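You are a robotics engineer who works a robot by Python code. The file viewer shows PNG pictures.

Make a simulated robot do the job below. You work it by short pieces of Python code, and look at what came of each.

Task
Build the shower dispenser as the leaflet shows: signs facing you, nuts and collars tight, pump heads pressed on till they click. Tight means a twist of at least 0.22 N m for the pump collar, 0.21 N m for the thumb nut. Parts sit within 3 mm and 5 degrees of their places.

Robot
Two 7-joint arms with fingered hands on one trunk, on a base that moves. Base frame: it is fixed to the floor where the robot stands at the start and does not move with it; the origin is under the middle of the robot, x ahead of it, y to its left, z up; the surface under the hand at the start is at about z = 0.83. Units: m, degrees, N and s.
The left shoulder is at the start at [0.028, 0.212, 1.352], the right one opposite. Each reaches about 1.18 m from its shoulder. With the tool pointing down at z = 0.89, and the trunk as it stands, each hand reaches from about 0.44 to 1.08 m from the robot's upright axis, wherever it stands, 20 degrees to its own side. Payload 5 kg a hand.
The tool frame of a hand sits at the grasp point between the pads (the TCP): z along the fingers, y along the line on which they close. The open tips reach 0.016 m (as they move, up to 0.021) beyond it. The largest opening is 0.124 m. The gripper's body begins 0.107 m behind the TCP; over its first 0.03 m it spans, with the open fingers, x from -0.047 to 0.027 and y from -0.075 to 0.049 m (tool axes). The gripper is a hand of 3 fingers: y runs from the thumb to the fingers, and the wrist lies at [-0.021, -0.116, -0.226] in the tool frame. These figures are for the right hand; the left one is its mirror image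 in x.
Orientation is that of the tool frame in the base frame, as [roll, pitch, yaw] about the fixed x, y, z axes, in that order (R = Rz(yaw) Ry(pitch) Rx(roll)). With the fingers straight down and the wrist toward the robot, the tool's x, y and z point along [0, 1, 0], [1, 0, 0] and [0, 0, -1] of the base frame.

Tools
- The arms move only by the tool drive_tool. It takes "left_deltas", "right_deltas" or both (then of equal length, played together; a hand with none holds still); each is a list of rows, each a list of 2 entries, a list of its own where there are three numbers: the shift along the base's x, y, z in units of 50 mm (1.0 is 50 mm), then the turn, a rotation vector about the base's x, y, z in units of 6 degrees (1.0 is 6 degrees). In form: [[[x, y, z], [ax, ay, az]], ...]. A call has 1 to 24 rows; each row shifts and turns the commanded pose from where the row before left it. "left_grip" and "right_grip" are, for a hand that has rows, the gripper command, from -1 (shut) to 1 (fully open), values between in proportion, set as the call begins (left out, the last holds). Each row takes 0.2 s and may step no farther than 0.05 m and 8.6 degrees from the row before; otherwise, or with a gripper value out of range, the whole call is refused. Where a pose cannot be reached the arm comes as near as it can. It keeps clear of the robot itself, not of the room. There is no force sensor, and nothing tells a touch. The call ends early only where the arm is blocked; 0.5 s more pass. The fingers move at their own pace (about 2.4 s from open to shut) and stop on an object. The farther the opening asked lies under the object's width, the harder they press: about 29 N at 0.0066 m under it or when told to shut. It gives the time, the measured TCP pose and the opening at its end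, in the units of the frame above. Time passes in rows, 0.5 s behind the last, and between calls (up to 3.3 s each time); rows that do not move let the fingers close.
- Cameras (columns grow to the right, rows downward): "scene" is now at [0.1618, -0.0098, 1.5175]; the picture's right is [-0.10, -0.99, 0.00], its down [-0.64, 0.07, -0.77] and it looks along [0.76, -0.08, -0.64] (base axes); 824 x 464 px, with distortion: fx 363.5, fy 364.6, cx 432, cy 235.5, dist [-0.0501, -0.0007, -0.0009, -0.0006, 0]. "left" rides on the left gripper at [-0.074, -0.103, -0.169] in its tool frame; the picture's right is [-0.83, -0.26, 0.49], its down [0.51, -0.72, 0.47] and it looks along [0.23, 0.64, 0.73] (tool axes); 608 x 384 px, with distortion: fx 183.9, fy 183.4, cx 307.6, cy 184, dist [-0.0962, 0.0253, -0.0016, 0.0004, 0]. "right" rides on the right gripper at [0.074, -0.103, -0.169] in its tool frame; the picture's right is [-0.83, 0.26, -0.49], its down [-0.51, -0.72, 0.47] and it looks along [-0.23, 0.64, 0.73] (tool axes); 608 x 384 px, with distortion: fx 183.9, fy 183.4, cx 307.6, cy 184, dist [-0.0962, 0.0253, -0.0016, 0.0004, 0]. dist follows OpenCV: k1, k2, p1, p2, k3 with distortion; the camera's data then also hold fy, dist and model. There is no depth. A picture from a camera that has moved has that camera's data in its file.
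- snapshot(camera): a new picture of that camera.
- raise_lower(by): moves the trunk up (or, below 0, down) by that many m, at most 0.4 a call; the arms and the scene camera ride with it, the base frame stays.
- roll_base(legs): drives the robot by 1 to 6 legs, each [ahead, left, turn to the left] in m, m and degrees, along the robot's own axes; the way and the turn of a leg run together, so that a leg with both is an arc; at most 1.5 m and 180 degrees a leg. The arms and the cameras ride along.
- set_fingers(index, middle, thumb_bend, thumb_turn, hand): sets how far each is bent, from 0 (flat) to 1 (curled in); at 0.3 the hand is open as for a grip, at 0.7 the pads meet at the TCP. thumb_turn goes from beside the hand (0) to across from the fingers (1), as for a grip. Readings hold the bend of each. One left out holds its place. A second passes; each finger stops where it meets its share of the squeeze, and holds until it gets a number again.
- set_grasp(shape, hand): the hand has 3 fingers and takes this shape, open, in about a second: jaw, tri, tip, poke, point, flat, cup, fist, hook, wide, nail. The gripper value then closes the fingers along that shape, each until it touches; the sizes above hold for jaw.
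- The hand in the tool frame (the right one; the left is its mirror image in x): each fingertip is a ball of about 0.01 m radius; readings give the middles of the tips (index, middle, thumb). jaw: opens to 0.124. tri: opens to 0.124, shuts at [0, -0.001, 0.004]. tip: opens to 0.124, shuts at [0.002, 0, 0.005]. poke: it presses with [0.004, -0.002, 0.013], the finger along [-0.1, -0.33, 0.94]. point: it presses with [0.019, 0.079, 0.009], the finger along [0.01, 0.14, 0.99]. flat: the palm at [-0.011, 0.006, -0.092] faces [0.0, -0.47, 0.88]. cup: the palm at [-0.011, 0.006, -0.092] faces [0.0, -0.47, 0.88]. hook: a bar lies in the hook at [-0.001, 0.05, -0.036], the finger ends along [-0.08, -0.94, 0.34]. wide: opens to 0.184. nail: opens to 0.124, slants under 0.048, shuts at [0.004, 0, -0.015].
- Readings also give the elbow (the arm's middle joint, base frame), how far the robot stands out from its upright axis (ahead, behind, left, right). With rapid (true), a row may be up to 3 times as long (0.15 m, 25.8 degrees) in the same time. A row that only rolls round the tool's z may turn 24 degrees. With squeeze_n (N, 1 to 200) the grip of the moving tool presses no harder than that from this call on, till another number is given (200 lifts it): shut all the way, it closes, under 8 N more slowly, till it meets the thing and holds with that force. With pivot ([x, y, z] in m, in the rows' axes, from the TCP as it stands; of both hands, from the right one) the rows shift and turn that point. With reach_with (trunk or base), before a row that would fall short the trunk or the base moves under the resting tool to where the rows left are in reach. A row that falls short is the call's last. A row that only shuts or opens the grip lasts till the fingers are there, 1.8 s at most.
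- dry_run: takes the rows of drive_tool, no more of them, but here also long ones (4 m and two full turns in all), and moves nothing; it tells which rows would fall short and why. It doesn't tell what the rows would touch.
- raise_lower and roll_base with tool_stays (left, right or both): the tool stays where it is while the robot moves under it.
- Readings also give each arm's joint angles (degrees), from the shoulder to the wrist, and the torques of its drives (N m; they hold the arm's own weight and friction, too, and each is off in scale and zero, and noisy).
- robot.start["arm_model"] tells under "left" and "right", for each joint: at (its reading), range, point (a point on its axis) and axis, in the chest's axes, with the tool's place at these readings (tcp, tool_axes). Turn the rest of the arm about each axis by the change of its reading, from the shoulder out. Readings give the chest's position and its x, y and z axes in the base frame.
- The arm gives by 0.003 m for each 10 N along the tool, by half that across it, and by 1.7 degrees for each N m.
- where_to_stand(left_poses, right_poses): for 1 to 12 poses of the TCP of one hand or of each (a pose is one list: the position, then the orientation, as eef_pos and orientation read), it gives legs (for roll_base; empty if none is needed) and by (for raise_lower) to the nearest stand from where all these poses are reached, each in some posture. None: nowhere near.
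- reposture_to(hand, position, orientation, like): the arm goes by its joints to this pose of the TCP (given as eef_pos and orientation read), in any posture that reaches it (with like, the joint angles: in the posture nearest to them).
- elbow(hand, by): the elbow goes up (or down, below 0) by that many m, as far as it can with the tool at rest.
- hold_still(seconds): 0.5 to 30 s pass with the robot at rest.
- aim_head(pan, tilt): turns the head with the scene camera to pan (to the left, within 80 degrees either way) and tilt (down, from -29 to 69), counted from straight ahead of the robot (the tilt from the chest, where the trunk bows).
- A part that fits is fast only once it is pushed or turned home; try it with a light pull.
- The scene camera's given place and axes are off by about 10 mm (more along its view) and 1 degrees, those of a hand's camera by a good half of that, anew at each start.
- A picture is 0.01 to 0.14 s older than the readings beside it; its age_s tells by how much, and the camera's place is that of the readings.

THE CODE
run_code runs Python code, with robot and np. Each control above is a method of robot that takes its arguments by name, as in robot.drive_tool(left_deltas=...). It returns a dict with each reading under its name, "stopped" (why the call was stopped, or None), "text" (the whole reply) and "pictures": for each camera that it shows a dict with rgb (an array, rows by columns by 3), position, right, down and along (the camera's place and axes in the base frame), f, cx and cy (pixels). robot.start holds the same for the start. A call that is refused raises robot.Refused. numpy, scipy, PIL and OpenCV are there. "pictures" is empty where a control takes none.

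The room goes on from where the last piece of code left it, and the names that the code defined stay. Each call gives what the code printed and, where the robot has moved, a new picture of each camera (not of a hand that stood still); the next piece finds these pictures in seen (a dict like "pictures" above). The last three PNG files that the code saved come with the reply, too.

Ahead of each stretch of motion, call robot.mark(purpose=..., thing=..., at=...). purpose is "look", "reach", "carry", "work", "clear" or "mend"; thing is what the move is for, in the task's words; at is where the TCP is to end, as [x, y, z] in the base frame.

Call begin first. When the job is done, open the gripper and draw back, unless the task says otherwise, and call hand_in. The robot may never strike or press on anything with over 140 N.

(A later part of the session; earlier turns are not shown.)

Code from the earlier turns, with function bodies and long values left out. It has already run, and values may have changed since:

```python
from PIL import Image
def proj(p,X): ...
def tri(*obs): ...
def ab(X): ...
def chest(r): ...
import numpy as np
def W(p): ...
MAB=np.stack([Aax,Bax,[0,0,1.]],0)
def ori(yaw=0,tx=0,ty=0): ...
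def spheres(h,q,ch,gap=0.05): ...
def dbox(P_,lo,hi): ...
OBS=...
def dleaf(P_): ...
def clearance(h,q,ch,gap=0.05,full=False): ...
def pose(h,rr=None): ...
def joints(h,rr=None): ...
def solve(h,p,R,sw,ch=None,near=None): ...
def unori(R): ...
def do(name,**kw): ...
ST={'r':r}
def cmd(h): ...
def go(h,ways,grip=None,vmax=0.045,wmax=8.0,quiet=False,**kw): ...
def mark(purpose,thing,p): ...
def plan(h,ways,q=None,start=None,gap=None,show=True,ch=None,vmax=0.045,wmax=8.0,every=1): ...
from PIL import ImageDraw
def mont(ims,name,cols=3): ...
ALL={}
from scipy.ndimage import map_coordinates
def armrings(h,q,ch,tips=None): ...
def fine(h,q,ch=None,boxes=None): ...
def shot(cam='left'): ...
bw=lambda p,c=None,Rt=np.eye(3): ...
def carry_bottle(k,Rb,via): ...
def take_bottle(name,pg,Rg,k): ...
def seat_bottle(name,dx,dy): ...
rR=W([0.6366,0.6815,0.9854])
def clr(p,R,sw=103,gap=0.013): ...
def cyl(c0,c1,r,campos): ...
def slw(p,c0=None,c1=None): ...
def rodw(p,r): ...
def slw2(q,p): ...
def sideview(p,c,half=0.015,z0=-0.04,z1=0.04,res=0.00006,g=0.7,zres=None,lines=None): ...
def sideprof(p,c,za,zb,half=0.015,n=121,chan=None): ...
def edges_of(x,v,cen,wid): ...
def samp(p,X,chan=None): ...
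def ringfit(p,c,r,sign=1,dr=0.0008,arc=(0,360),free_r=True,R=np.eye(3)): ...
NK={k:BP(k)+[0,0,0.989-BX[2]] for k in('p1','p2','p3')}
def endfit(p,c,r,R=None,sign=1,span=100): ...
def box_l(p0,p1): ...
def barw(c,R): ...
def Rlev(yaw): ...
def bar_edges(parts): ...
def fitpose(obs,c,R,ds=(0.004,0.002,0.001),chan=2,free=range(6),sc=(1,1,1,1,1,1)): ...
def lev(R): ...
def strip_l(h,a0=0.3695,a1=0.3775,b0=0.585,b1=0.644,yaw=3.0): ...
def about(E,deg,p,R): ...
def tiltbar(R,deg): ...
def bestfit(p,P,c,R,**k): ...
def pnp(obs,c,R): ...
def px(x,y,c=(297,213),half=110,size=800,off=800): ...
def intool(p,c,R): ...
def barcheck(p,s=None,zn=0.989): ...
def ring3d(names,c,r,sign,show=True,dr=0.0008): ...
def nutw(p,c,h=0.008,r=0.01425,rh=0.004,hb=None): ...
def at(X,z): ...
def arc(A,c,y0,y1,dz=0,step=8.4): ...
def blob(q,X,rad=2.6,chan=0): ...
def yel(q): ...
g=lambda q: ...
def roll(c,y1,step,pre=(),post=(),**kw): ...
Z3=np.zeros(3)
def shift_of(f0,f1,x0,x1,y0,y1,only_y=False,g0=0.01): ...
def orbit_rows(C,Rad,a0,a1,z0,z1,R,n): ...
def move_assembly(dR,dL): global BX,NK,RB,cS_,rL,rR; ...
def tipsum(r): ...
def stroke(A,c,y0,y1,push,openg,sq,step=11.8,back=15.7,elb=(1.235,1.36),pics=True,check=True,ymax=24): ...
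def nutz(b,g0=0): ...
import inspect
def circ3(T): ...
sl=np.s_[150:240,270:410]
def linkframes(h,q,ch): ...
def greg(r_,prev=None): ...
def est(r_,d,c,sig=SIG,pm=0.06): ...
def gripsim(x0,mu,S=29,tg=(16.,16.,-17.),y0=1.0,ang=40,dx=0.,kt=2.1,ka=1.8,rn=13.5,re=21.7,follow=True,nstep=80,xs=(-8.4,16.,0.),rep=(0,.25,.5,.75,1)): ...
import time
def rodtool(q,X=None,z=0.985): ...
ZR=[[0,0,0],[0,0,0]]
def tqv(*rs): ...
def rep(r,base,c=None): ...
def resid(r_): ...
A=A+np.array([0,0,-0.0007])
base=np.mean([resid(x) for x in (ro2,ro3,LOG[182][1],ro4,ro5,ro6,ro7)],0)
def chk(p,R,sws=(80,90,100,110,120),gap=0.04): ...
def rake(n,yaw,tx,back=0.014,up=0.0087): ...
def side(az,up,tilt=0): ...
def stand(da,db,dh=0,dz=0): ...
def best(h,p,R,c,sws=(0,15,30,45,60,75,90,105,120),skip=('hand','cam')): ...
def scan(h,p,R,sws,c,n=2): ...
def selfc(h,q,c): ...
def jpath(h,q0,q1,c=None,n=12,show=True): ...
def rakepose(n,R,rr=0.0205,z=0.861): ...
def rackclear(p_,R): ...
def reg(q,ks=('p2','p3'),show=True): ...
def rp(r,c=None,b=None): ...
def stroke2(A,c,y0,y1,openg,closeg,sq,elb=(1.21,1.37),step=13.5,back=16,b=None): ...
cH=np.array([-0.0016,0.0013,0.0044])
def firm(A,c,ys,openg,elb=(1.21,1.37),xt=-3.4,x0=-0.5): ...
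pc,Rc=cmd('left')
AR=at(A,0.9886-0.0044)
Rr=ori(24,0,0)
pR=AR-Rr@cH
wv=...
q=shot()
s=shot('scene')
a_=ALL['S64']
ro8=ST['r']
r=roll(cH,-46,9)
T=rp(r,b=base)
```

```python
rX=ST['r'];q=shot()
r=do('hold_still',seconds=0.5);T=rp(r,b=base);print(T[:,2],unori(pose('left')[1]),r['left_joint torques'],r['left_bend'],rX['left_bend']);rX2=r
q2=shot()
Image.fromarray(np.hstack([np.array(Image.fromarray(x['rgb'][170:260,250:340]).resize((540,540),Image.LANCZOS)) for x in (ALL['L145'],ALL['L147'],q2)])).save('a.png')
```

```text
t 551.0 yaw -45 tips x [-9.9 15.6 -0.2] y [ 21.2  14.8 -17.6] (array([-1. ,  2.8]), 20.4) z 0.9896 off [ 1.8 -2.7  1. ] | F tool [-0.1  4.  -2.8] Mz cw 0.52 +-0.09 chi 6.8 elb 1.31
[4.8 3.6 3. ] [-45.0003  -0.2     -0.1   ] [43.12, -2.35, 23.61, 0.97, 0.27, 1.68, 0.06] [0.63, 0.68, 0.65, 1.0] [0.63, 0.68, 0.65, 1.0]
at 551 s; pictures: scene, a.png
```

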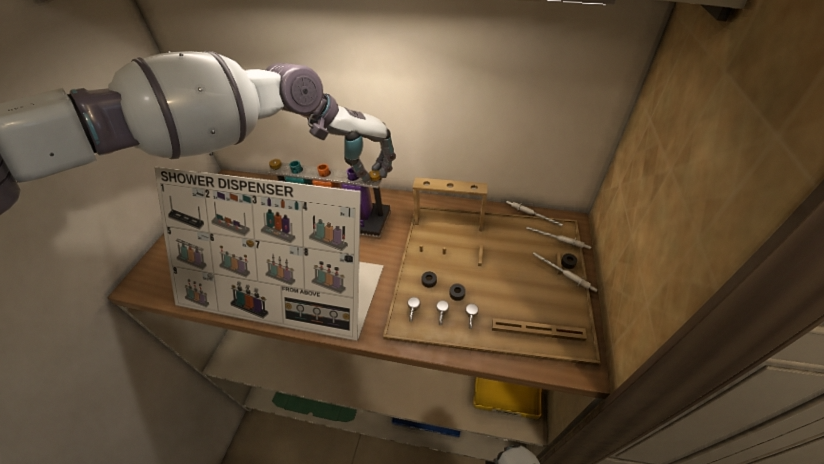

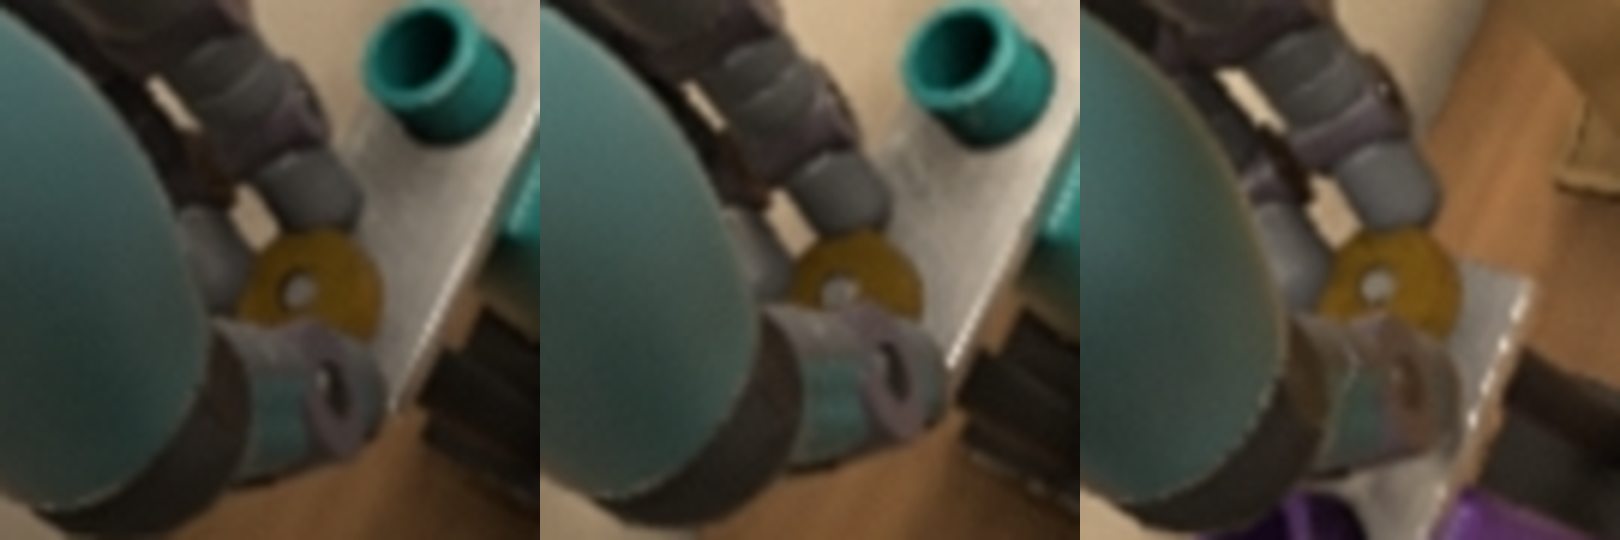

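```python
mark('clear','thumb nut',pose('left')[0])
r=do('drive_tool',left_deltas=[ZR],left_grip=-0.40);print(tipsum(r)[0],unori(pose('left')[1]),r['left_joint torques'],(ab(pose('left')[0]-cmd('left')[0])*1000).round(1))
print(est(rX2,tqv(rX,rX2)-tqv(r),[-0.001,0.0028,0.004]),'| open resid',est(r,resid(r)-base,[0,0,0.004]))
ch=chest(r)
for st in ((0.12,0,0),(0.15,0,0),(0.15,-0.05,0),(0.18,0,0)):
    c=stand(*st);o=[]
    for p_,R_ in ((W([0.97,0.68,1.04]),ori(-30,0,0)),(W([0.97,0.68,1.04]),ori(0,0,0)),(W([1.0,0.70,1.03]),ori(-20,-5,-15)),(W([0.93,0.66,1.05]),ori(-20,0,0))):
        o.append([(sw,min(fine('left',solve('left',p_,R_,sw,c)[0],c)[0],clearance('left',solve('left',p_,R_,sw,c)[0],c))) for sw in (70,90,110)])
    print(st,*o,sep='\n   ')
```

```text
tips x [-7.5 16.  -0.8] y [ 27.9  27.5 -30.1] [-45.5  -0.1  -0. ] [39.79, -1.01, 21.68, 0.65, 0.38, 0.71, 0.44] [ 0.7 -1.5  2.8]
F tool [ 2.4  3.1 -1.6] Mz cw 0.47 +-0.09 chi 0.5 | open resid F tool [-1.5  1.1 -0.4] Mz cw 0.02 +-0.09 chi 11.5
(0.12, 0, 0)
   [(70, (0.021, 'leftwall', 'fore')), (90, (0.004, 'leftwall', 'fore')), (110, (0.012, 'leftwall', 'fore'))]
   [(70, (0.019, 'leftwall', 'elbow')), (90, (-0.002, 'leftwall', 'elbow')), (110, (0.009, 'leftwall', 'elbow'))]
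   [(70, (0.018, 'leftwall', 'elbow')), (90, (-0.004, 'leftwall', 'elbow')), (110, (0.005, 'leftwall', 'elbow'))]
   [(70, (0.016, 'leftwall', 'elbow')), (90, (-0.005, 'leftwall', 'elbow')), (110, (0.007, 'leftwall', 'elbow'))]
(0.15, 0, 0)
   [(70, (-0.003, 'leftwall', 'elbow')), (90, (-0.023, 'leftwall', 'elbow')), (110, (-0.013, 'leftwall', 'elbow'))]
   [(70, (-0.006, 'leftwall', 'elbow')), (90, (-0.028, 'leftwall', 'elbow')), (110, (-0.016, 'leftwall', 'elbow'))]
   [(70, (-0.008, 'leftwall', 'elbow')), (90, (-0.03, 'leftwall', 'elbow')), (110, (-0.02, 'leftwall', 'elbow'))]
   [(70, (-0.009, 'leftwall', 'elbow')), (90, (-0.03, 'leftwall', 'elbow')), (110, (-0.018, 'leftwall', 'elbow'))]
(0.15, -0.05, 0)
   [(70, (0.02, 'leftwall', 'fore')), (90, (0.004, 'leftwall', 'fore')), (110, (0.013, 'leftwall', 'fore'))]
   [(70, (0.017, 'leftwall', 'elbow')), (90, (-0.003, 'leftwall', 'elbow')), (110, (0.009, 'leftwall', 'elbow'))]
   [(70, (0.014, 'leftwall', 'elbow')), (90, (-0.006, 'leftwall', 'elbow')), (110, (0.004, 'leftwall', 'elbow'))]
   [(70, (0.013, 'leftwall', 'elbow')), (90, (-0.006, 'leftwall', 'elbow')), (110, (0.006, 'leftwall', 'elbow'))]
(0.18, 0, 0)
   [(70, (-0.029, 'leftwall', 'elbow')), (90, (-0.049, 'leftwall', 'elbow')), (110, (-0.038, 'leftwall', 'elbow'))]
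   [(70, (-0.03, 'leftwall', 'elbow')), (90, (-0.052, 'leftwall', 'elbow')), (110, (-0.039, 'leftwall', 'elbow'))]
   [(70, (-0.032, 'leftwall', 'elbow')), (90, (-0.056, 'leftwall', 'elbow')), (110, (-0.045, 'leftwall', 'elbow'))]
   [(70, (-0.033, 'leftwall', 'elbow')), (90, (-0.055, 'leftwall', 'elbow')), (110, (-0.041, 'leftwall', 'elbow'))]
at 552 s; pictures: scene, left
```

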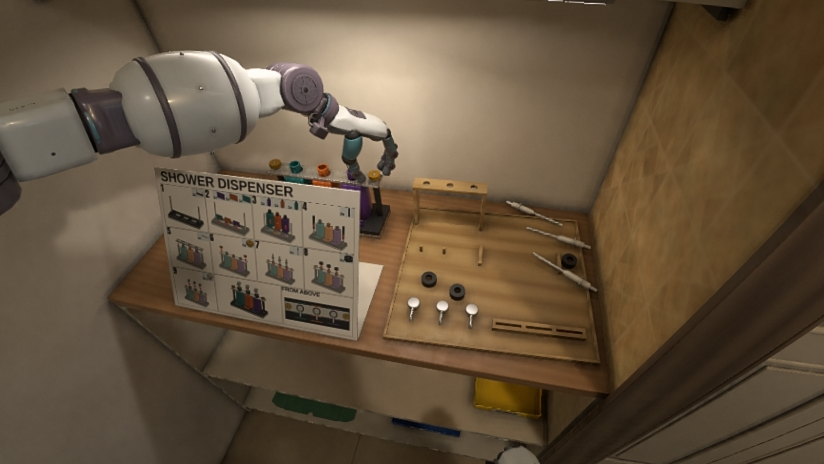

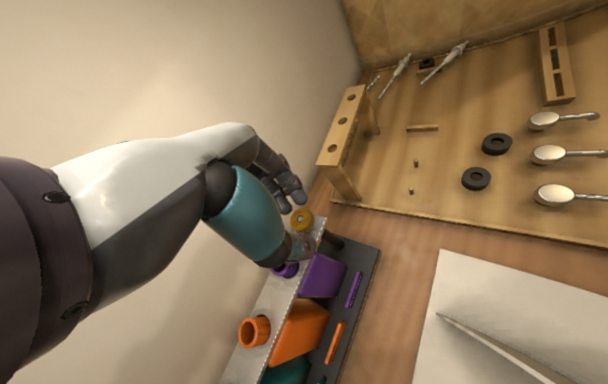

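```python
print(ab(ch[0]),ST['r']['robot x, y, heading'],ST['r']['trunk travel left (down, up)'])
def cl_all(h,q,c,skip=()):
    f=[x for x in fine(h,q,c) if not (x[2] in skip and x[1]!='leaflet')]
    f2=[x for x in clearance(h,q,c,0.04,True) if x[2] in ('upper','elbow')]
    return min(f+f2)
print(clearance('left',joints('left'),ch,0.04,True)[:6])
def bestw(h,p,R,c,sws,skip=('hand','cam'),smin=0.0):
    o=[]
    for sw in sws:
        q,m=solve(h,p,R,sw,c)
        if q is None or m<8: continue
        s_=selfc(h,q,c)
        if s_<smin: continue
        o.append((round(cl_all(h,q,c,skip)[0]*1000),sw))
    return max(o) if o else None
PK={'front':[(W((0.181,0.583,0.855)),ori(-31,tx,5)) for tx in (0,-8)],'mid':[(W((0.181,0.694,0.855)),ori(-12,tx,0)) for tx in (0,-8)],'back':[(W((0.215,0.755,0.855)),ori(-22,-15,0))]}
t0=time.time()
for st in ((0.10,0,0),(0.14,0,0),(0.14,-0.07,0),(0.18,-0.07,0),(0.22,0,0),(0.22,-0.06,0),(0.14,-0.05,-10),(0.14,-0.05,10)):
    c=stand(*st);o=[]
    for k,v in PK.items(): o.append((k,[bestw('right',p_,R_,c,(-10,0,8,16,24)) for p_,R_ in v]))
    o.append(('ins3',bestw('right',at(NK['p3'],1.0),side(45,-1),c,(30,45,60,75))))
    l=[bestw('left',p_,R_,c,(70,85,100,115)) for p_,R_ in ((W([0.96,0.69,1.04]),ori(-25,0,0)),(at(NK['p3'],1.0),ori(-50,0,0)),(at(NK['p1'],1.0),ori(-50,0,0)),(W((0.1705,0.628,0.855)),ori(-20,0,0)),(W((0.4785,0.522,0.855)),ori(20,0,0)))]
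    print(st,o,'L',l)
print(time.time()-t0)
```

```text
[ 0.3635 -0.0797  1.3557] [0.2537, 0.2755, -52.9] [-0.534, 0.03]
[(0.056, 'upshelf', 'fore'), (0.063, 'leaflet', 'cam'), (0.072, 'back', 'hand')]
Traceback (most recent call last):
  File "code251", line 22, in <module>
    l=[bestw('left',p_,R_,c,(70,85,100,115)) for p_,R_ in ((W([0.96,0.69,1.04]),ori(-25,0,0)),(at(NK['p3'],1.0),ori(-50,0,0)),(at(NK['p1'],1.0),ori(-50,0,0)),(W((0.1705,0.628,0.855)),ori(-20,0,0)),(W((0.4785,0.522,0.855)),ori(20,0,0)))]
       ~~~~~^^^^^^^^^^^^^^^^^^^^^^^^^^^^^^^^
  File "code251", line 14, in bestw
    o.append((round(cl_all(h,q,c,skip)[0]*1000),sw))
                    ~~~~~~^^^^^^^^^^^^
  File "code251", line 5, in cl_all
    return min(f+f2)
ValueError: min() iterable argument is empty
at 552 s; pictures: none, as the robot has not moved
```

```python
ar=armrings('left',joints('left'),ch);print([(n,np.shape(X)) for n,X in ar]);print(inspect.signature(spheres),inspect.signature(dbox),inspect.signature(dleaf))
sp=spheres('left',joints('left'),ch,0.04);print(type(sp),len(sp),sp[0] if isinstance(sp,list) else [np.shape(x) for x in sp]);print([(x[0] if isinstance(x[0],str) else x[-1]) for x in sp] if isinstance(sp,list) else '')
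```

```text
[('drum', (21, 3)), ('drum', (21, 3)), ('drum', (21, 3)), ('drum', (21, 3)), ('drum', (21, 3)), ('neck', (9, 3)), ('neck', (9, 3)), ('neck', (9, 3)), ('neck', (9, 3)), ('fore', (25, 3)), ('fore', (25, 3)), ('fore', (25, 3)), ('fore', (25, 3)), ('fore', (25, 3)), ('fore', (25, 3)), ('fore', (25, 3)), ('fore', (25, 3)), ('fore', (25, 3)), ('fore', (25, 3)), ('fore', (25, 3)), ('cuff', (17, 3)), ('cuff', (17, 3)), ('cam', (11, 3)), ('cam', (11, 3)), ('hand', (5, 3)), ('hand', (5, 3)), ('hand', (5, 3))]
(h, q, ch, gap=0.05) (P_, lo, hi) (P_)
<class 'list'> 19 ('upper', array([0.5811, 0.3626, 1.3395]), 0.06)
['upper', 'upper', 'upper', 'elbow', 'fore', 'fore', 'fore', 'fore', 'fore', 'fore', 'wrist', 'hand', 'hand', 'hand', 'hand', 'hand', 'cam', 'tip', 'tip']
at 552 s; pictures: none, as the robot has not moved
```

```python
OB2=dict(OBS);OB2['rack']=([0.3785,0.687,0],[0.547,0.728,0.964])
def full(h,q,c=None,gap=0.04,skip=(),n=3,extra=None):
    c=c or chest(ST['r']);o={};ob=dict(OB2,**(extra or {}))
    items=[(nm,X@MAB.T,0.) for nm,X in armrings(h,q,c)]+[(nm,(X@MAB.T)[None],r_) for nm,X,r_ in spheres(h,q,c,gap) if nm in('upper','elbow','tip')]
    G={}
    for nm,P,r_ in items: G.setdefault((nm,r_),[]).append(P)
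    for (nm,r_),P in G.items():
        P=np.vstack(P);o[('leaflet',nm)]=float(np.min(dleaf(P)))-r_
        for k,(lo,hi) in ob.items():
            if (nm,k) in skip or nm in skip or (nm=='tip' and k=='desk'): continue
            o[(k,nm)]=float(np.min(dbox(P,np.array(lo),np.array(hi))))-r_
    return sorted((round(v,3),*k) for k,v in o.items())[:n]
print(full('left',joints('left')))
def bestw(h,p,R,c,sws,skip=('hand','tip'),smin=0.0):
    o=[]
    for sw in sws:
        q,m=solve(h,p,R,sw,c)
        if q is None or m<8: continue
        if selfc(h,q,c)<smin: continue
        f=full(h,q,c,skip=skip)[0];o.append((round(f[0]*1000),sw,f[1][:4]+'/'+f[2][:3]))
    return '%d@%d:%s'%max(o) if o else None
t0=time.time()
for st in ((0.10,0,0),(0.14,0,0),(0.14,-0.07,0),(0.18,-0.07,0),(0.22,0,0),(0.22,-0.06,0),(0.14,-0.05,-10),(0.14,-0.05,10)):
    c=stand(*st);o=[]
    for k,v in PK.items(): o.append((k,*[bestw('right',p_,R_,c,(-10,0,8,16,24)) for p_,R_ in v]))
    o.append(('ins3',bestw('right',at(NK['p3'],1.0),side(45,-1),c,(30,45,60,75))))
    l=[bestw('left',p_,R_,c,(70,85,100,115)) for p_,R_ in ((W([0.96,0.69,1.04]),ori(-25,0,0)),(at(NK['p3'],1.0),ori(-50,0,0)),(at(NK['p1'],1.0),ori(-50,0,0)),(W((0.1705,0.628,0.855)),ori(-20,0,0)),(W((0.4785,0.522,0.855)),ori(20,0,0)))]
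    print(st,*o,'\n      L wait,n3,n1,col3,col1',l)
print(time.time()-t0)
```

```text
[(0.058, 'back', 'hand'), (0.058, 'upshelf', 'fore'), (0.069, 'leaflet', 'cam')]
(0.1, 0, 0) ('front', '34@8:jamb/for', '45@8:jamb/for') ('mid', '27@-10:righ/cuf', '22@0:righ/for') ('back', '53@8:rack/cam') ('ins3', '52@75:jamb/elb') 
      L wait,n3,n1,col3,col1 ['40@70:upsh/dru', '65@85:left/elb', '62@85:upsh/for', '11@70:righ/cam', '48@115:leaf/for']
(0.14, 0, 0) ('front', '45@8:jamb/for', '58@8:jamb/for') ('mid', '27@-10:righ/cuf', '32@-10:righ/cuf') ('back', '53@8:rack/cam') ('ins3', '53@75:jamb/elb') 
      L wait,n3,n1,col3,col1 ['9@70:left/elb', '43@70:leaf/for', '60@85:upsh/for', '11@70:righ/cam', '46@115:leaf/for']
(0.14, -0.07, 0) ('front', '67@-10:righ/cuf', '58@8:jamb/for') ('mid', '27@-10:righ/cuf', '32@-10:righ/cuf') ('back', '53@8:rack/cam') ('ins3', '33@75:leaf/for') 
      L wait,n3,n1,col3,col1 ['40@70:upsh/dru', '69@85:leaf/for', '63@85:upsh/for', '11@70:righ/cam', '63@115:leaf/for']
(0.18, -0.07, 0) ('front', '67@0:righ/cuf', '79@0:righ/cuf') ('mid', '28@0:righ/cuf', '32@0:righ/cuf') ('back', '53@16:rack/cam') ('ins3', '33@75:leaf/for') 
      L wait,n3,n1,col3,col1 ['15@115:left/elb', '52@85:left/elb', '61@85:upsh/for', None, '61@115:leaf/for']
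(0.22, 0, 0) ('front', '67@8:jamb/for', '78@8:desk/for') ('mid', '27@8:righ/cuf', '32@8:righ/cuf') ('back', '53@24:rack/cam') ('ins3', '49@75:leaf/for') 
      L wait,n3,n1,col3,col1 ['-56@115:left/elb', '-5@115:left/elb', '35@85:left/elb', None, '43@115:leaf/for']
(0.22, -0.06, 0) ('front', '67@0:righ/cuf', '79@8:jamb/for') ('mid', '27@0:righ/cuf', '32@8:righ/cuf') ('back', '53@24:rack/cam') ('ins3', '34@75:leaf/for') 
      L wait,n3,n1,col3,col1 ['-23@115:left/elb', '31@70:left/elb', '59@85:upsh/for', None, '58@115:leaf/for']
(0.14, -0.05, -10) ('front', '67@-10:righ/cuf', '57@8:jamb/for') ('mid', '28@-10:righ/cuf', '32@-10:righ/cuf') ('back', '53@8:rack/cam') ('ins3', '26@75:leaf/for') 
      L wait,n3,n1,col3,col1 ['21@70:left/elb', '46@85:left/elb', '61@85:upsh/for', '11@70:righ/cam', '49@115:leaf/for']
(0.14, -0.05, 10) ('front', '67@0:jamb/for', '61@8:jamb/for') ('mid', '27@0:righ/cuf', '32@0:righ/cuf') ('back', '53@8:rack/cam') ('ins3', '50@75:leaf/for') 
      L wait,n3,n1,col3,col1 ['39@100:upsh/dru', '69@85:upsh/for', '64@85:upsh/for', None, '67@115:leaf/for']
3.5718727111816406
at 552 s; pictures: none, as the robot has not moved
```

```python
d=robot.dry_run(right_deltas=[[[0,0,1],[0,0,0]]]*4);print({k:v for k,v in d.items() if k not in('pictures',)})
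c=stand(0.14,-0.06,5)
for k,v in PK.items():
    p_,R_=v[-1];print(k,[(sw,round(solve('right',p_,R_,sw,c)[1]),round(selfc('right',solve('right',p_,R_,sw,c)[0],c),2),full('right',solve('right',p_,R_,sw,c)[0],c,skip=('hand','tip','cam'),n=1)[0]) for sw in (-15,-5,5,15,25)])
ims=[np.array(Image.fromarray(ALL[k]['rgb'][y0:y0+190,x0:x0+260]).resize((910,665),Image.LANCZOS)) for k,x0,y0 in (('L135',348,40),('L137',348,70),('L76',260,40),('L66',330,20))]
mont(ims,'a.png',2)
```

```text
{'stopped': None, 'text': 'right hand would fall short: row 3, 4 (row 3: joint 4 at its end (1 is at the shoulder); short by 0.008 m and 0.0 degrees; no clear posture reaches the last pose from here; it does with the base -0.1 m ahead and 0.0 to the left; it does with the tool turned by [16.0, 26.0, 0.0] degrees about the base axes; with reach_with the robot looks for a place from which the rows are in reach)\nright fingertips at the last pose, as now bent (base frame): [[0.336, -0.023, 0.853], [0.324, -0.042, 0.853], [0.294, -0.006, 0.859]]', 'right hand would fall short': 'row 3, 4 (row 3: joint 4 at its end (1 is at the shoulder); short by 0.008 m and 0.0 degrees; no clear posture reaches the last pose from here; it does with the base -0.1 m ahead and 0.0 to the left; it does with the tool turned by [16.0, 26.0, 0.0] degrees about the base axes; with reach_with the robot looks for a place from which the rows are in reach)', 'right fingertips at the last pose, as now bent (base frame)': [[0.336, -0.023, 0.853], [0.324, -0.042, 0.853], [0.294, -0.006, 0.859]]}
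front [(-15, 15, -0.03, (0.079, 'rightwall', 'cuff')), (-5, 22, -0.02, (0.079, 'rightwall', 'cuff')), (5, 30, 0.02, (0.066, 'jamb', 'fore')), (15, 33, 0.06, (0.042, 'jamb', 'fore')), (25, 31, 0.11, (0.019, 'jamb', 'fore'))]
mid [(-15, 21, 0.04, (0.032, 'rightwall', 'cuff')), (-5, 27, 0.05, (0.032, 'rightwall', 'cuff')), (5, 33, 0.07, (0.022, 'rightwall', 'fore')), (15, 40, 0.1, (0.001, 'rightwall', 'fore')), (25, 47, 0.14, (-0.021, 'rightwall', 'fore'))]
back [(-15, 19, 0.06, (0.083, 'desk', 'fore')), (-5, 25, 0.06, (0.079, 'desk', 'fore')), (5, 31, 0.08, (0.075, 'rightwall', 'fore')), (15, 38, 0.1, (0.054, 'rightwall', 'fore')), (25, 44, 0.14, (0.03, 'jamb', 'fore'))]
at 552 s; pictures: scene, a.png
```

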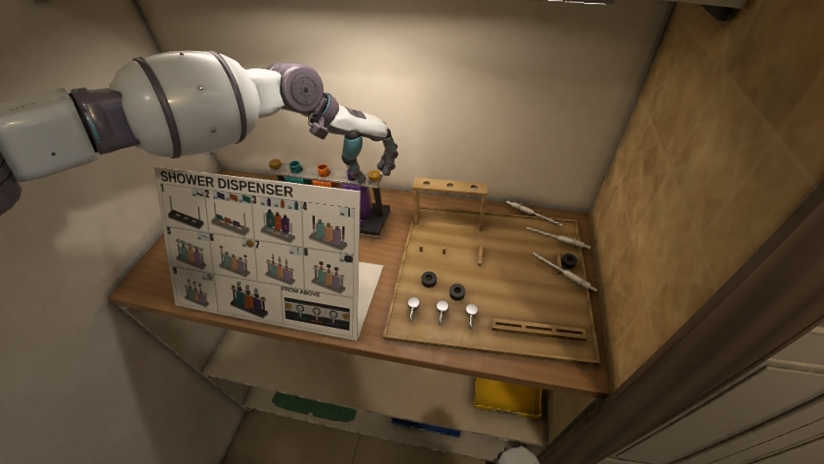

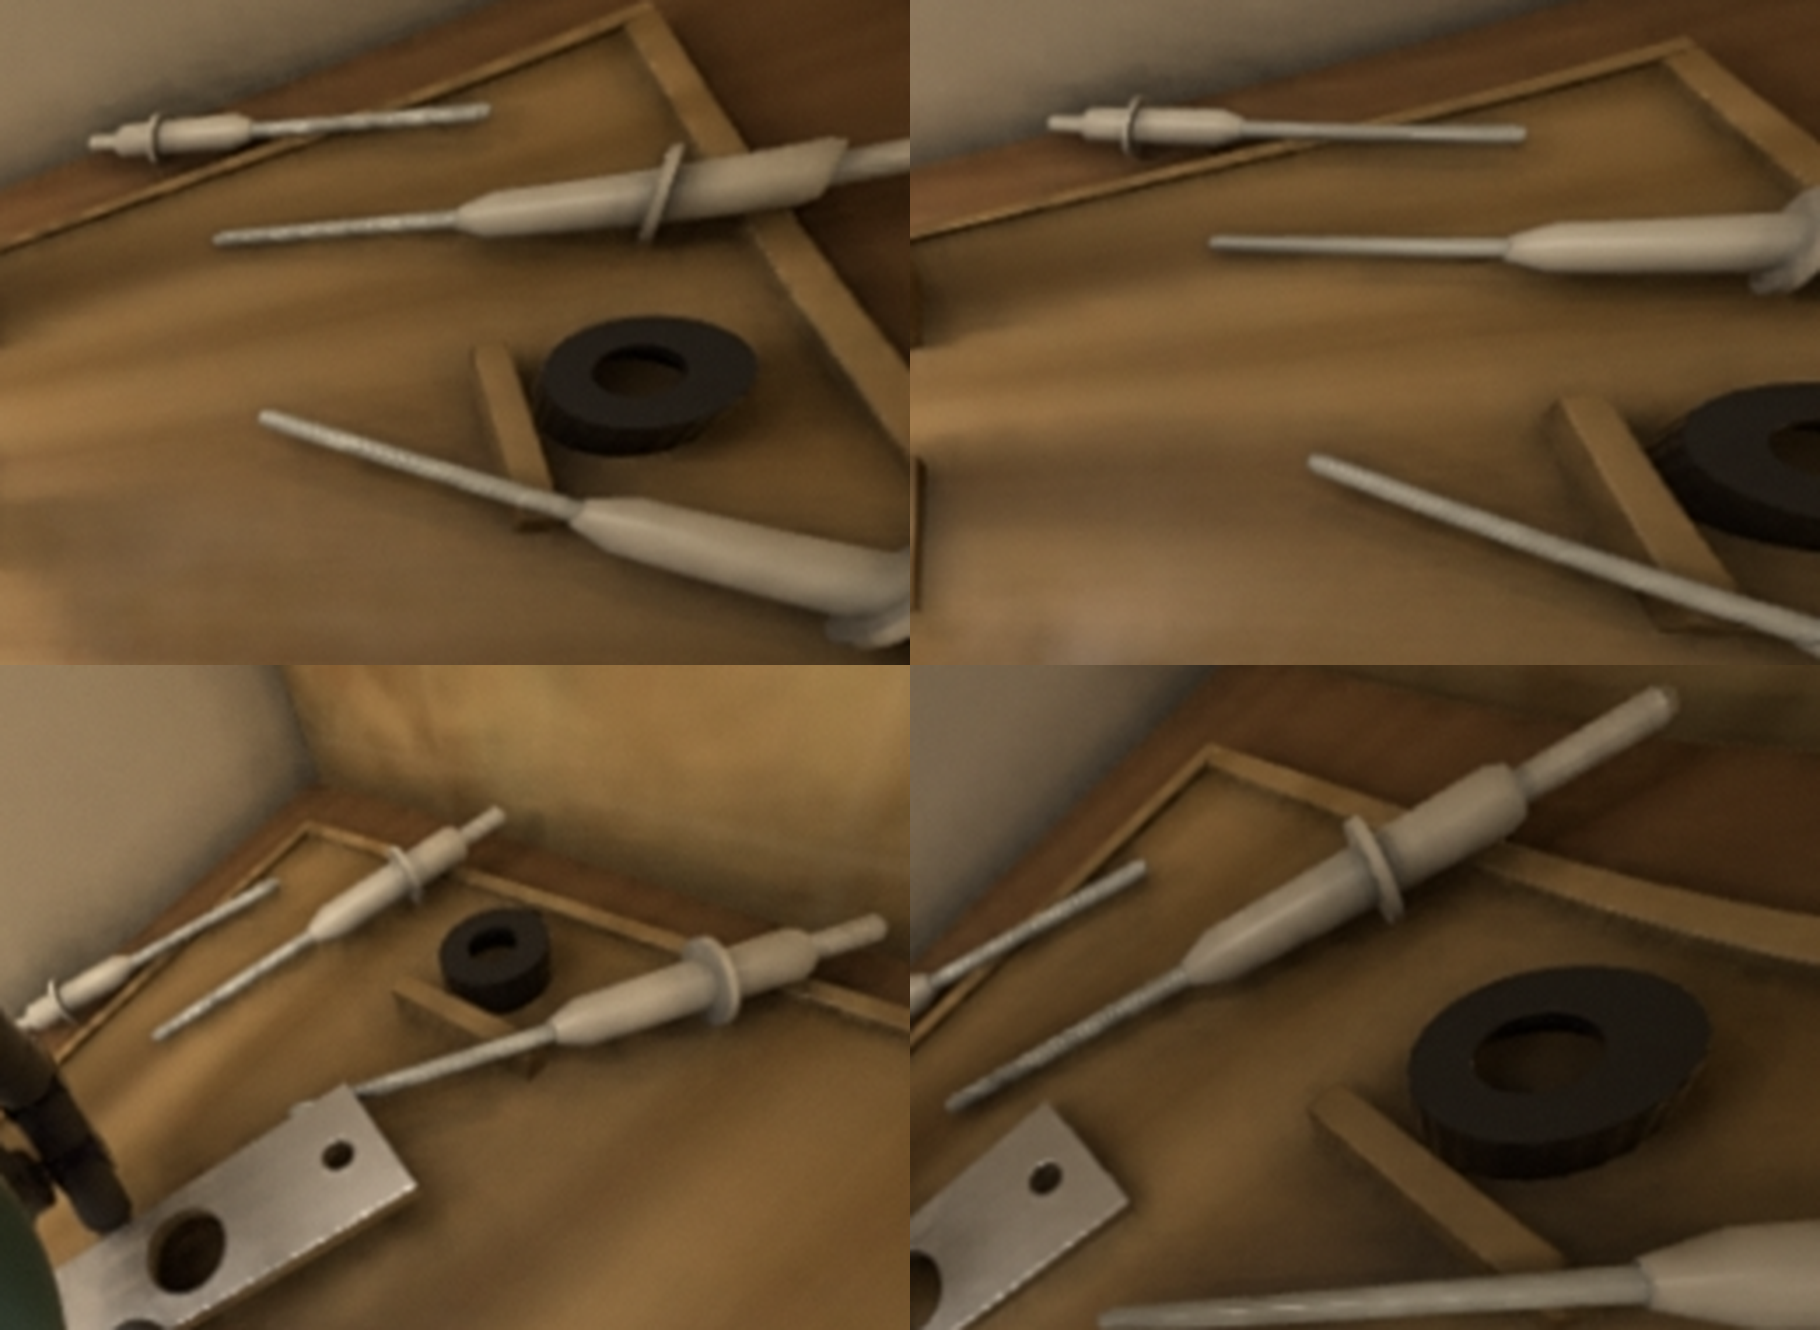

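```python
OF={'L135':(348,40),'L137':(348,70),'L76':(260,40),'L66':(330,20)}
PX={'back':{'stem':{'L135':(90,143),'L137':(139,122)},'fl':{'L135':(155,138),'L137':(222,125),'L76':(62,335)},'be':{'L135':(250,129),'L137':(332,128),'L76':(130,300)},'tip':{'L135':(490,109),'L137':(616,133),'L76':(278,220),'L66':(233,203)}},
 'mid':{'tip':{'L135':(214,239),'L137':(299,243),'L76':(154,372),'L66':(38,441)},'be':{'L135':(458,219),'L137':(598,250),'L76':(313,270),'L66':(278,308)},'fl':{'L135':(662,192),'L76':(406,209),'L66':(465,203)},'ue':{'L135':(835,166),'L76':(458,176),'L66':(608,123)},'stem':{'L76':(502,148),'L66':(760,33)}},
 'front':{'tip':{'L135':(260,415),'L137':(399,461),'L66':(190,657)},'be':{'L135':(578,515),'L76':(553,368),'L66':(735,621)}}}
PU={}
for k,v in PX.items():
    PU[k]={}
    for f,o in v.items():
        X,res=tri(*[(ALL[n],OF[n][0]+u/3.5-0.5,OF[n][1]+w/3.5-0.5) for n,(u,w) in o.items()]);PU[k][f]=X;print(k,f,ab(X).round(4),res)
    d=PU[k]['tip']-PU[k]['be'];print('   tube %.4f az %.1f slope %.1f'%(np.linalg.norm(d),np.degrees(np.arctan2(*ab(d)[:2])),np.degrees(np.arcsin(d[2]/np.linalg.norm(d)))))
m=PU['mid'];print([round(float(np.linalg.norm(m[a]-m[b])),4) for a,b in (('tip','be'),('be','fl'),('fl','ue'),('ue','stem'))])
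def pumpview(p,tip,stem,res=0.00015,hw=0.018):
    u=(stem-tip)/np.linalg.norm(stem-tip);d=(tip+stem)/2-p['position'];v=np.cross(u,d);v/=np.linalg.norm(v)
    U,V=np.meshgrid(np.arange(-0.01,0.17,res),np.arange(-hw,hw,res));X=tip+U[...,None]*u+V[...,None]*v;uv=proj(p,X.reshape(-1,3))
    im=np.stack([map_coordinates(p['rgb'][...,k].astype(float),[uv[:,1],uv[:,0]],order=3) for k in range(3)],-1).reshape(*U.shape,3);I=Image.fromarray((255*np.clip(im/np.percentile(im,99.7),0,1)**0.8).astype(np.uint8));D=ImageDraw.Draw(I)
    for k in range(0,170,10):x=(k/1000+0.01)/res;D.line([(x,0),(x,7)],fill=(0,255,255));D.text((x-6,8),'%d'%k,fill=(0,255,255))
    for k in range(-15,16,5):y=(k/1000+hw)/res;D.line([(0,y),(7,y)],fill=(0,255,255));D.text((9,y-5),'%d'%k,fill=(0,255,255))
    for x in range(0,U.shape[1],20):D.line([(x,hw/res),(x+5,hw/res)],fill=(0,255,0))
    D.text((30,U.shape[0]-14),p['name'],fill=(255,255,0));return np.array(I)
Image.fromarray(np.vstack([pumpview(ALL[k],m['tip'],m['stem']) for k in ('L66','L67','L70','L76')])).save('a.png')
```

```text
back stem [0.3235 0.8102 0.8417] [0.0003, 0.0003]
back fl [0.289  0.7872 0.8474] [0.0016, 0.0008, 0.0023]
back be [0.2516 0.7752 0.8437] [0.0015, 0.0006, 0.0015]
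back tip [0.1809 0.7418 0.8449] [0.0013, 0.0009, 0.0017, 0.0004]
   tube 0.0782 az -115.3 slope 0.9
mid tip [0.2687 0.7237 0.8398] [0.0016, 0.0006, 0.0017, 0.0005]
mid be [0.1956 0.6966 0.8468] [0.0013, 0.0006, 0.0015, 0.0004]
mid fl [0.1579 0.6818 0.8521] [0.0015, 0.0012, 0.0003]
mid ue [0.1378 0.6744 0.8539] [0.0013, 0.0008, 0.0007]
mid stem [0.1186 0.6717 0.8515] [0.0004, 0.0004]
   tube 0.0782 az 69.7 slope -5.1
front tip [0.2567 0.6269 0.8583] [0.001, 0.0005, 0.0015]
front be [0.1883 0.5896 0.8532] [0.0011, 0.0011, 0.0004]
   tube 0.0781 az 61.4 slope 3.7
[0.0782, 0.0408, 0.0215, 0.0195]
at 552 s; pictures: a.png
```

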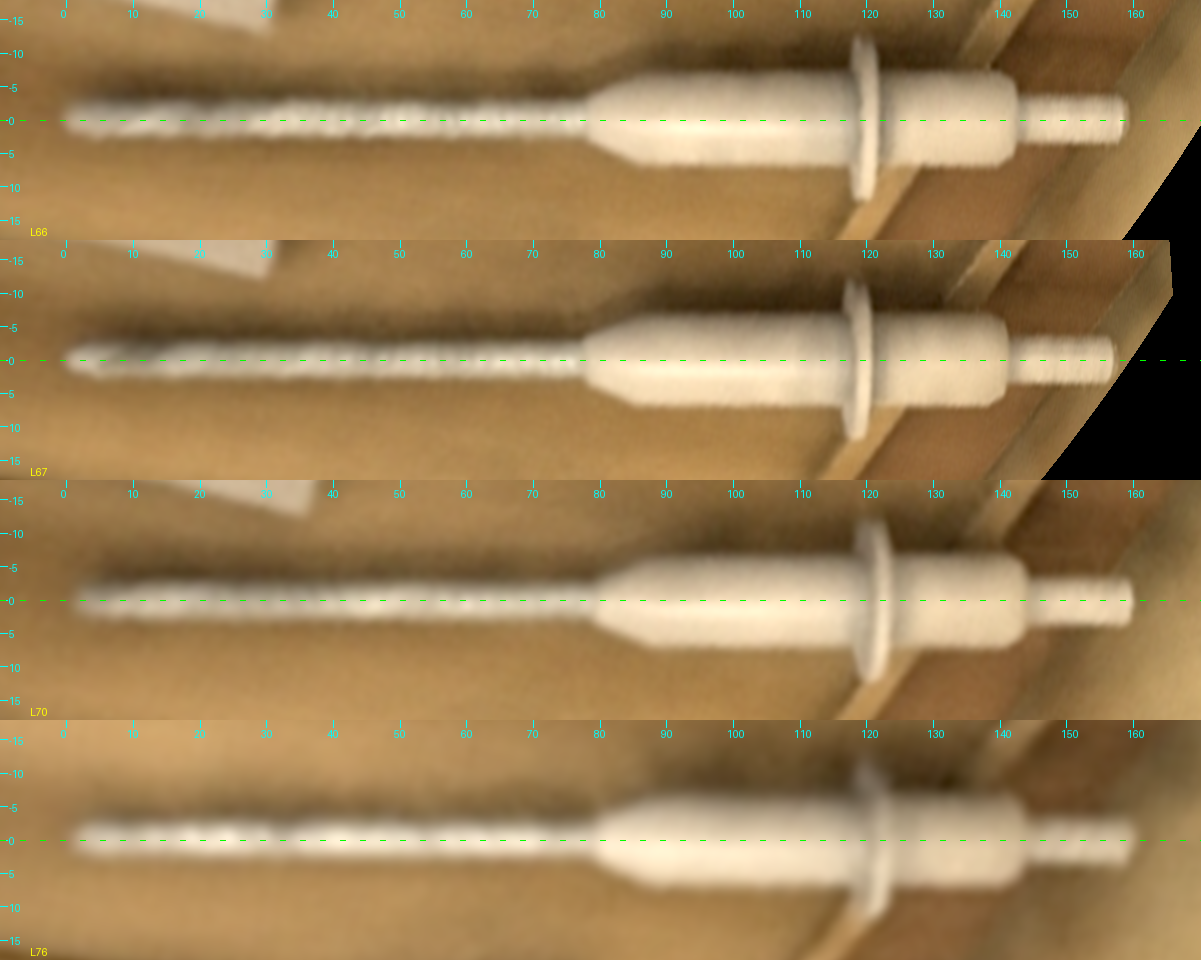

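```python
for b_ in (0.50,0.57,0.64,0.70):
    for a_ in (0.26,0.31,0.36):
        o=[]
        for yaw in (-25,-10,10,30):
            p_=W([a_,b_,0.855]);R_=ori(yaw,-4,0);w=[]
            for sw in (5,15,25,35,45):
                q_,m_=solve('right',p_,R_,sw,ch)
                if q_ is None or m_<8: continue
                f=full('right',q_,ch,skip=('tip',),n=1)[0];s_=selfc('right',q_,ch)
                if s_>-0.02 and f[0]>0.0: w.append('%d:%d(%d)'%(sw,f[0]*1000,s_*100))
            o.append('y%d '%yaw+' '.join(w))
        print(a_,b_,' | '.join(o))
```

```text
0.26 0.5 y-25 15:44(3) 25:19(7) | y-10 15:29(3) 25:7(8) | y10 5:19(-1) 15:2(4) | y30 
0.31 0.5 y-25 15:71(1) 25:42(6) 35:15(11) | y-10 15:54(2) 25:30(7) 35:1(12) | y10 15:28(3) 25:5(8) | y30 
0.36 0.5 y-25 15:98(0) 25:72(4) 35:34(9) | y-10 15:81(1) 25:54(5) 35:24(10) 45:1(15) | y10 15:53(2) 25:27(7) | y30 15:23(3)
0.26 0.57 y-25 15:24(2) 25:1(6) | y-10 15:5(2) | y10  | y30 
0.31 0.57 y-25 15:58(1) 25:32(6) 35:6(10) | y-10 15:35(1) 25:7(6) | y10 15:5(2) | y30 
0.36 0.57 y-25 15:64(0) 25:48(5) 35:17(10) | y-10 15:66(0) 25:38(5) 35:4(10) | y10 15:39(1) 25:10(6) | y30 15:10(2)
0.26 0.64 y-25 5:53(-1) 15:26(3) | y-10 5:28(-1) 15:2(3) | y10  | y30 
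0.31 0.64 y-25 5:59(-1) 15:49(2) 25:16(7) | y-10 5:48(-1) 15:33(2) | y10 5:32(0) 15:5(3) | y30 5:9(0)
0.36 0.64 y-25 5:9(0) 15:9(2) 25:9(6) 35:9(11) | y-10  | y10 5:5(0) 15:5(2) | y30 5:20(0) 15:8(4)
0.26 0.7 y-25 5:57(2) 15:22(5) | y-10 5:35(1) | y10 5:3(2) | y30 
0.31 0.7 y-25 5:39(2) 15:39(5) 25:26(8) 35:3(12) | y-10 5:49(2) 15:32(5) 25:5(8) | y10 5:35(2) 15:3(5) | y30 5:11(3)
0.36 0.7 y-25 5:20(3) 15:20(5) 25:14(8) | y-10 5:14(2) 15:14(5) 25:14(8) 35:1(12) | y10 5:4(2) 15:4(5) 25:4(9) | y30
at 552 s; pictures: none, as the robot has not moved
```

```python
def dirv(az,sl=0): return W([np.sin(np.radians(az))*np.cos(np.radians(sl)),np.cos(np.radians(az))*np.cos(np.radians(sl)),np.sin(np.radians(sl))])
def cl1(h,p_,R_,sw):
    q_,m_=solve(h,p_,R_,sw,ch)
    if q_ is None or m_<6: return -99
    return int(full(h,q_,ch,skip=('tip',),n=1)[0][0]*1000)
print('left picks')
for nm,p_,R_ in (('mid',PU['mid']['tip']-dirv(69.7,-5)*0.098,ori(-20.3,0,5)),('front',PU['front']['tip']-dirv(61.4,3.7)*0.032,ori(-28.6,0,-3)),('back',PU['back']['tip']-dirv(-115)*0.012+[0,0,-0.017],ori(-25,-8,0))):
    print(nm,ab(p_).round(3),[(sw,full('left',solve('left',p_,R_,sw,ch)[0],ch,skip=('tip',),n=2)) for sw in (85,105)])
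for fa,fb in ((0.335,0.505),(0.32,0.555),(0.345,0.555),(0.30,0.60),(0.33,0.60),(0.28,0.50),(0.30,0.65)):
    o=[]
    for az in (65,80):
        F=W([fa,fb,0.853]);o.append('az%d Lmid %s Lfront %s R %s'%(az,[cl1('left',F+dirv(az)*0.021,ori(az-90,0,5),sw) for sw in (95,115)],[cl1('left',F+dirv(az)*0.087,ori(az-90,0,-3),sw) for sw in (95,115)],[cl1('right',F,ori(az-90,-3,0),sw) for sw in (15,25,32)]))
    az=-115;F=W([fa,fb,0.853]);o.append('back L %s'%[cl1('left',F+dirv(az)*0.107,ori(-25,-8,0),sw) for sw in (95,115)])
    print(fa,fb,' | '.join(o))
```

```text
left picks
mid [0.177 0.69  0.848] [(85, [(0.029, 'rightwall', 'hand'), (0.032, 'rightwall', 'cam')]), (105, [(0.029, 'rightwall', 'hand'), (0.032, 'rightwall', 'cam')])]
front [0.229 0.612 0.856] [(85, [(0.049, 'leaflet', 'fore'), (0.065, 'rightwall', 'hand')]), (105, [(0.065, 'rightwall', 'hand'), (0.074, 'leaflet', 'fore')])]
back [0.192 0.747 0.828] [(85, [(0.011, 'back', 'hand'), (0.039, 'rightwall', 'hand')]), (105, [(0.011, 'back', 'hand'), (0.039, 'rightwall', 'hand')])]
0.335 0.505 az65 Lmid [39, 47] Lfront [33, 37] R [82, 54, 34] | az80 Lmid [54, 63] Lfront [52, 58] R [64, 35, 19] | back L [85, 85]
0.32 0.555 az65 Lmid [12, 27] Lfront [2, 13] R [66, 38, 18] | az80 Lmid [28, 43] Lfront [22, 33] R [42, 15, -2] | back L [70, 70]
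0.345 0.555 az65 Lmid [8, 18] Lfront [2, 10] R [81, 44, 17] | az80 Lmid [24, 36] Lfront [20, 28] R [61, 31, 14] | back L [71, 93]
0.3 0.6 az65 Lmid [3, 20] Lfront [-10, -10] R [51, 15, -5] | az80 Lmid [14, 31] Lfront [1, 13] R [27, 1, -13] | back L [50, 50]
0.33 0.6 az65 Lmid [0, 10] Lfront [-13, -13] R [54, 25, 5] | az80 Lmid [3, 23] Lfront [1, 10] R [45, 18, 0] | back L [59, 80]
0.28 0.5 az65 Lmid [45, 62] Lfront [36, 49] R [52, 26, 5] | az80 Lmid [61, 82] Lfront [55, 70] R [36, 13, -2] | back L [30, 30]
0.3 0.65 az65 Lmid [3, 18] Lfront [2, 8] R [42, 10, -6] | az80 Lmid [2, 17] Lfront [-4, -4] R [24, -10, -15] | back L [50, 50]
at 552 s; pictures: none, as the robot has not moved
```

```python
import inspect, time
from PIL import Image
p=shot('scene');print(p['name'])
Image.fromarray(p['rgb']).resize((1648,928),Image.LANCZOS).save('/tmp/s.png')
pl=shot('left');print(pl['name'])
Image.fromarray(pl['rgb']).resize((1216,768),Image.LANCZOS).save('/tmp/l.png')
for k,v in OB2.items(): print(k,np.round(v,3).tolist())
for k,v in PU.items(): print(k,{a:ab(b).round(4).tolist() if np.size(b)==3 else b for a,b in v.items()})
for k,v in NK.items(): print(k,np.round(v,4), ab(v).round(4))
print(ST['r'].keys())
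print(ST['r']['text'])
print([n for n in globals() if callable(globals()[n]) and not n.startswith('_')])
```

```text
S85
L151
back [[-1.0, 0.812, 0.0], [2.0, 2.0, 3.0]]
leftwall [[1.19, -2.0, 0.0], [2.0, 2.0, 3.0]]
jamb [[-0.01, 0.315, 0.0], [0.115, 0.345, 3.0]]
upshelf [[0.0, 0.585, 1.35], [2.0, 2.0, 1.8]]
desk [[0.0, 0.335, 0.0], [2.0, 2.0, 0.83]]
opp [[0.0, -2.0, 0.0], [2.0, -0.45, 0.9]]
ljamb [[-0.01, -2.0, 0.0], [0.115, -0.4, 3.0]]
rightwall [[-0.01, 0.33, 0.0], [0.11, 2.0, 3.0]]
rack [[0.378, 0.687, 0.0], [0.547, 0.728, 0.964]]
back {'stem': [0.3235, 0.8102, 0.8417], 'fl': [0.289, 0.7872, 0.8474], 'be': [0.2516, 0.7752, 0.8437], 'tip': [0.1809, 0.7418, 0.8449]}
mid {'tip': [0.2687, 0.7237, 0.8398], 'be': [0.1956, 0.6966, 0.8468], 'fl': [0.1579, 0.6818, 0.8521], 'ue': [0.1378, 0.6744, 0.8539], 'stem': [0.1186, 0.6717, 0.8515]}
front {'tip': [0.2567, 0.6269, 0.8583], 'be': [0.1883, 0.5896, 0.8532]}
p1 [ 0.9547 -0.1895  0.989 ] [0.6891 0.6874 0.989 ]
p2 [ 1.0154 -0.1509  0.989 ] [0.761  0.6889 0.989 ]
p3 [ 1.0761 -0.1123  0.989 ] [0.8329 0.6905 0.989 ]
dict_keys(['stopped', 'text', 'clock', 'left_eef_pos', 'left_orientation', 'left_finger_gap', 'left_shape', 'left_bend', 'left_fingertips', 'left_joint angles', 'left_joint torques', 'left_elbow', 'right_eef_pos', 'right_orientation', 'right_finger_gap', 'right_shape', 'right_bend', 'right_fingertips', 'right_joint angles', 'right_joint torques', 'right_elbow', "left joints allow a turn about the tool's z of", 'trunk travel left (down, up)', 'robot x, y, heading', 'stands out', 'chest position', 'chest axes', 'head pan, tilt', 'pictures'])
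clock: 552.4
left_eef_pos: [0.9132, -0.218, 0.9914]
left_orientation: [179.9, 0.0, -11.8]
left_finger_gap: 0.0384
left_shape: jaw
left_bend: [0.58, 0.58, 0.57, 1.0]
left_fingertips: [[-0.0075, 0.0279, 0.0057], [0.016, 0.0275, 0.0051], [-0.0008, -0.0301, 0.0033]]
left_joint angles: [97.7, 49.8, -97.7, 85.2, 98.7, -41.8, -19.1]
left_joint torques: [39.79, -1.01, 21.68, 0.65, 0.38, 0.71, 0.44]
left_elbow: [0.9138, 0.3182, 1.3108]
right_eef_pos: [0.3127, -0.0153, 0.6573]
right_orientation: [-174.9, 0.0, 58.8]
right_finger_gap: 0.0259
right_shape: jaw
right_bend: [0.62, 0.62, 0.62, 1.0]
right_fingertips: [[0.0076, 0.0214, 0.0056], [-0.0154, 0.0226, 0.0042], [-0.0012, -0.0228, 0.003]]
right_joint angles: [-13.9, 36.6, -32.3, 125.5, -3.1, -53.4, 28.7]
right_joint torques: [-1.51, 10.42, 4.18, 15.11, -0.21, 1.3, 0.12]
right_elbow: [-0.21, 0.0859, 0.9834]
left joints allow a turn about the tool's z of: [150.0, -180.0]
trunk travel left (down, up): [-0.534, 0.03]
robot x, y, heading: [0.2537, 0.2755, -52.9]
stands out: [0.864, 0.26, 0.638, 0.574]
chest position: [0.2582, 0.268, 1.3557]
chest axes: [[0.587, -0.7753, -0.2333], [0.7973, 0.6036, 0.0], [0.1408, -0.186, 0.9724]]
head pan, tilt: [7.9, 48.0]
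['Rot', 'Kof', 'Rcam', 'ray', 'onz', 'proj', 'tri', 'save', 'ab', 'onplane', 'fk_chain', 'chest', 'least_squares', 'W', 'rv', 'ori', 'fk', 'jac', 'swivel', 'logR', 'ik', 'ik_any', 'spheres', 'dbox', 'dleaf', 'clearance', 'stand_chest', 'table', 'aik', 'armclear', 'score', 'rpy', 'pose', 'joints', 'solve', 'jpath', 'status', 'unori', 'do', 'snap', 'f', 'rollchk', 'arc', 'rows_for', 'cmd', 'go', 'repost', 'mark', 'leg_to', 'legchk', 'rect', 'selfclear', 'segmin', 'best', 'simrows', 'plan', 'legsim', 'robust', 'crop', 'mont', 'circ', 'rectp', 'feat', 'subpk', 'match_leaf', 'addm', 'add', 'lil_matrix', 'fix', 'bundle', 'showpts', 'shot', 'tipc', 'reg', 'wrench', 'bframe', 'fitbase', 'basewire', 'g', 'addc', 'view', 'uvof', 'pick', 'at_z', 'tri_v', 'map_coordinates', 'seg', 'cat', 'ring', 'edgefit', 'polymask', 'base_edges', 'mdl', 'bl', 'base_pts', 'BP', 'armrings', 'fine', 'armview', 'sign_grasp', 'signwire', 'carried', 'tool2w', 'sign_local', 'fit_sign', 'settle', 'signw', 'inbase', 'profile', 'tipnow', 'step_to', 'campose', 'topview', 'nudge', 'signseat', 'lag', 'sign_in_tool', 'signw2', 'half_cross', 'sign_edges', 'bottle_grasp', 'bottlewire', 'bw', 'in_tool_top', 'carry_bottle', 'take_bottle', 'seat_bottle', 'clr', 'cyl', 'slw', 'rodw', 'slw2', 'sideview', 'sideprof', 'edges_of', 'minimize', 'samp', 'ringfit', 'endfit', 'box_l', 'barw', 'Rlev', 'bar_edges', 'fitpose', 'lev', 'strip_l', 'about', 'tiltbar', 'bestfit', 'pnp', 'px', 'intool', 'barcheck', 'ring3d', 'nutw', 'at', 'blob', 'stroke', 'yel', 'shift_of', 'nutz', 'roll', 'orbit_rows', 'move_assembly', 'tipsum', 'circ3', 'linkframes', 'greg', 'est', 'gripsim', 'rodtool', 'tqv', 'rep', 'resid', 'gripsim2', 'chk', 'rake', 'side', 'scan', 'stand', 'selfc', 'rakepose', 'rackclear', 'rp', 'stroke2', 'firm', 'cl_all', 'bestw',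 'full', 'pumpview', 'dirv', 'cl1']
at 552 s; pictures: s.png, l.png
```

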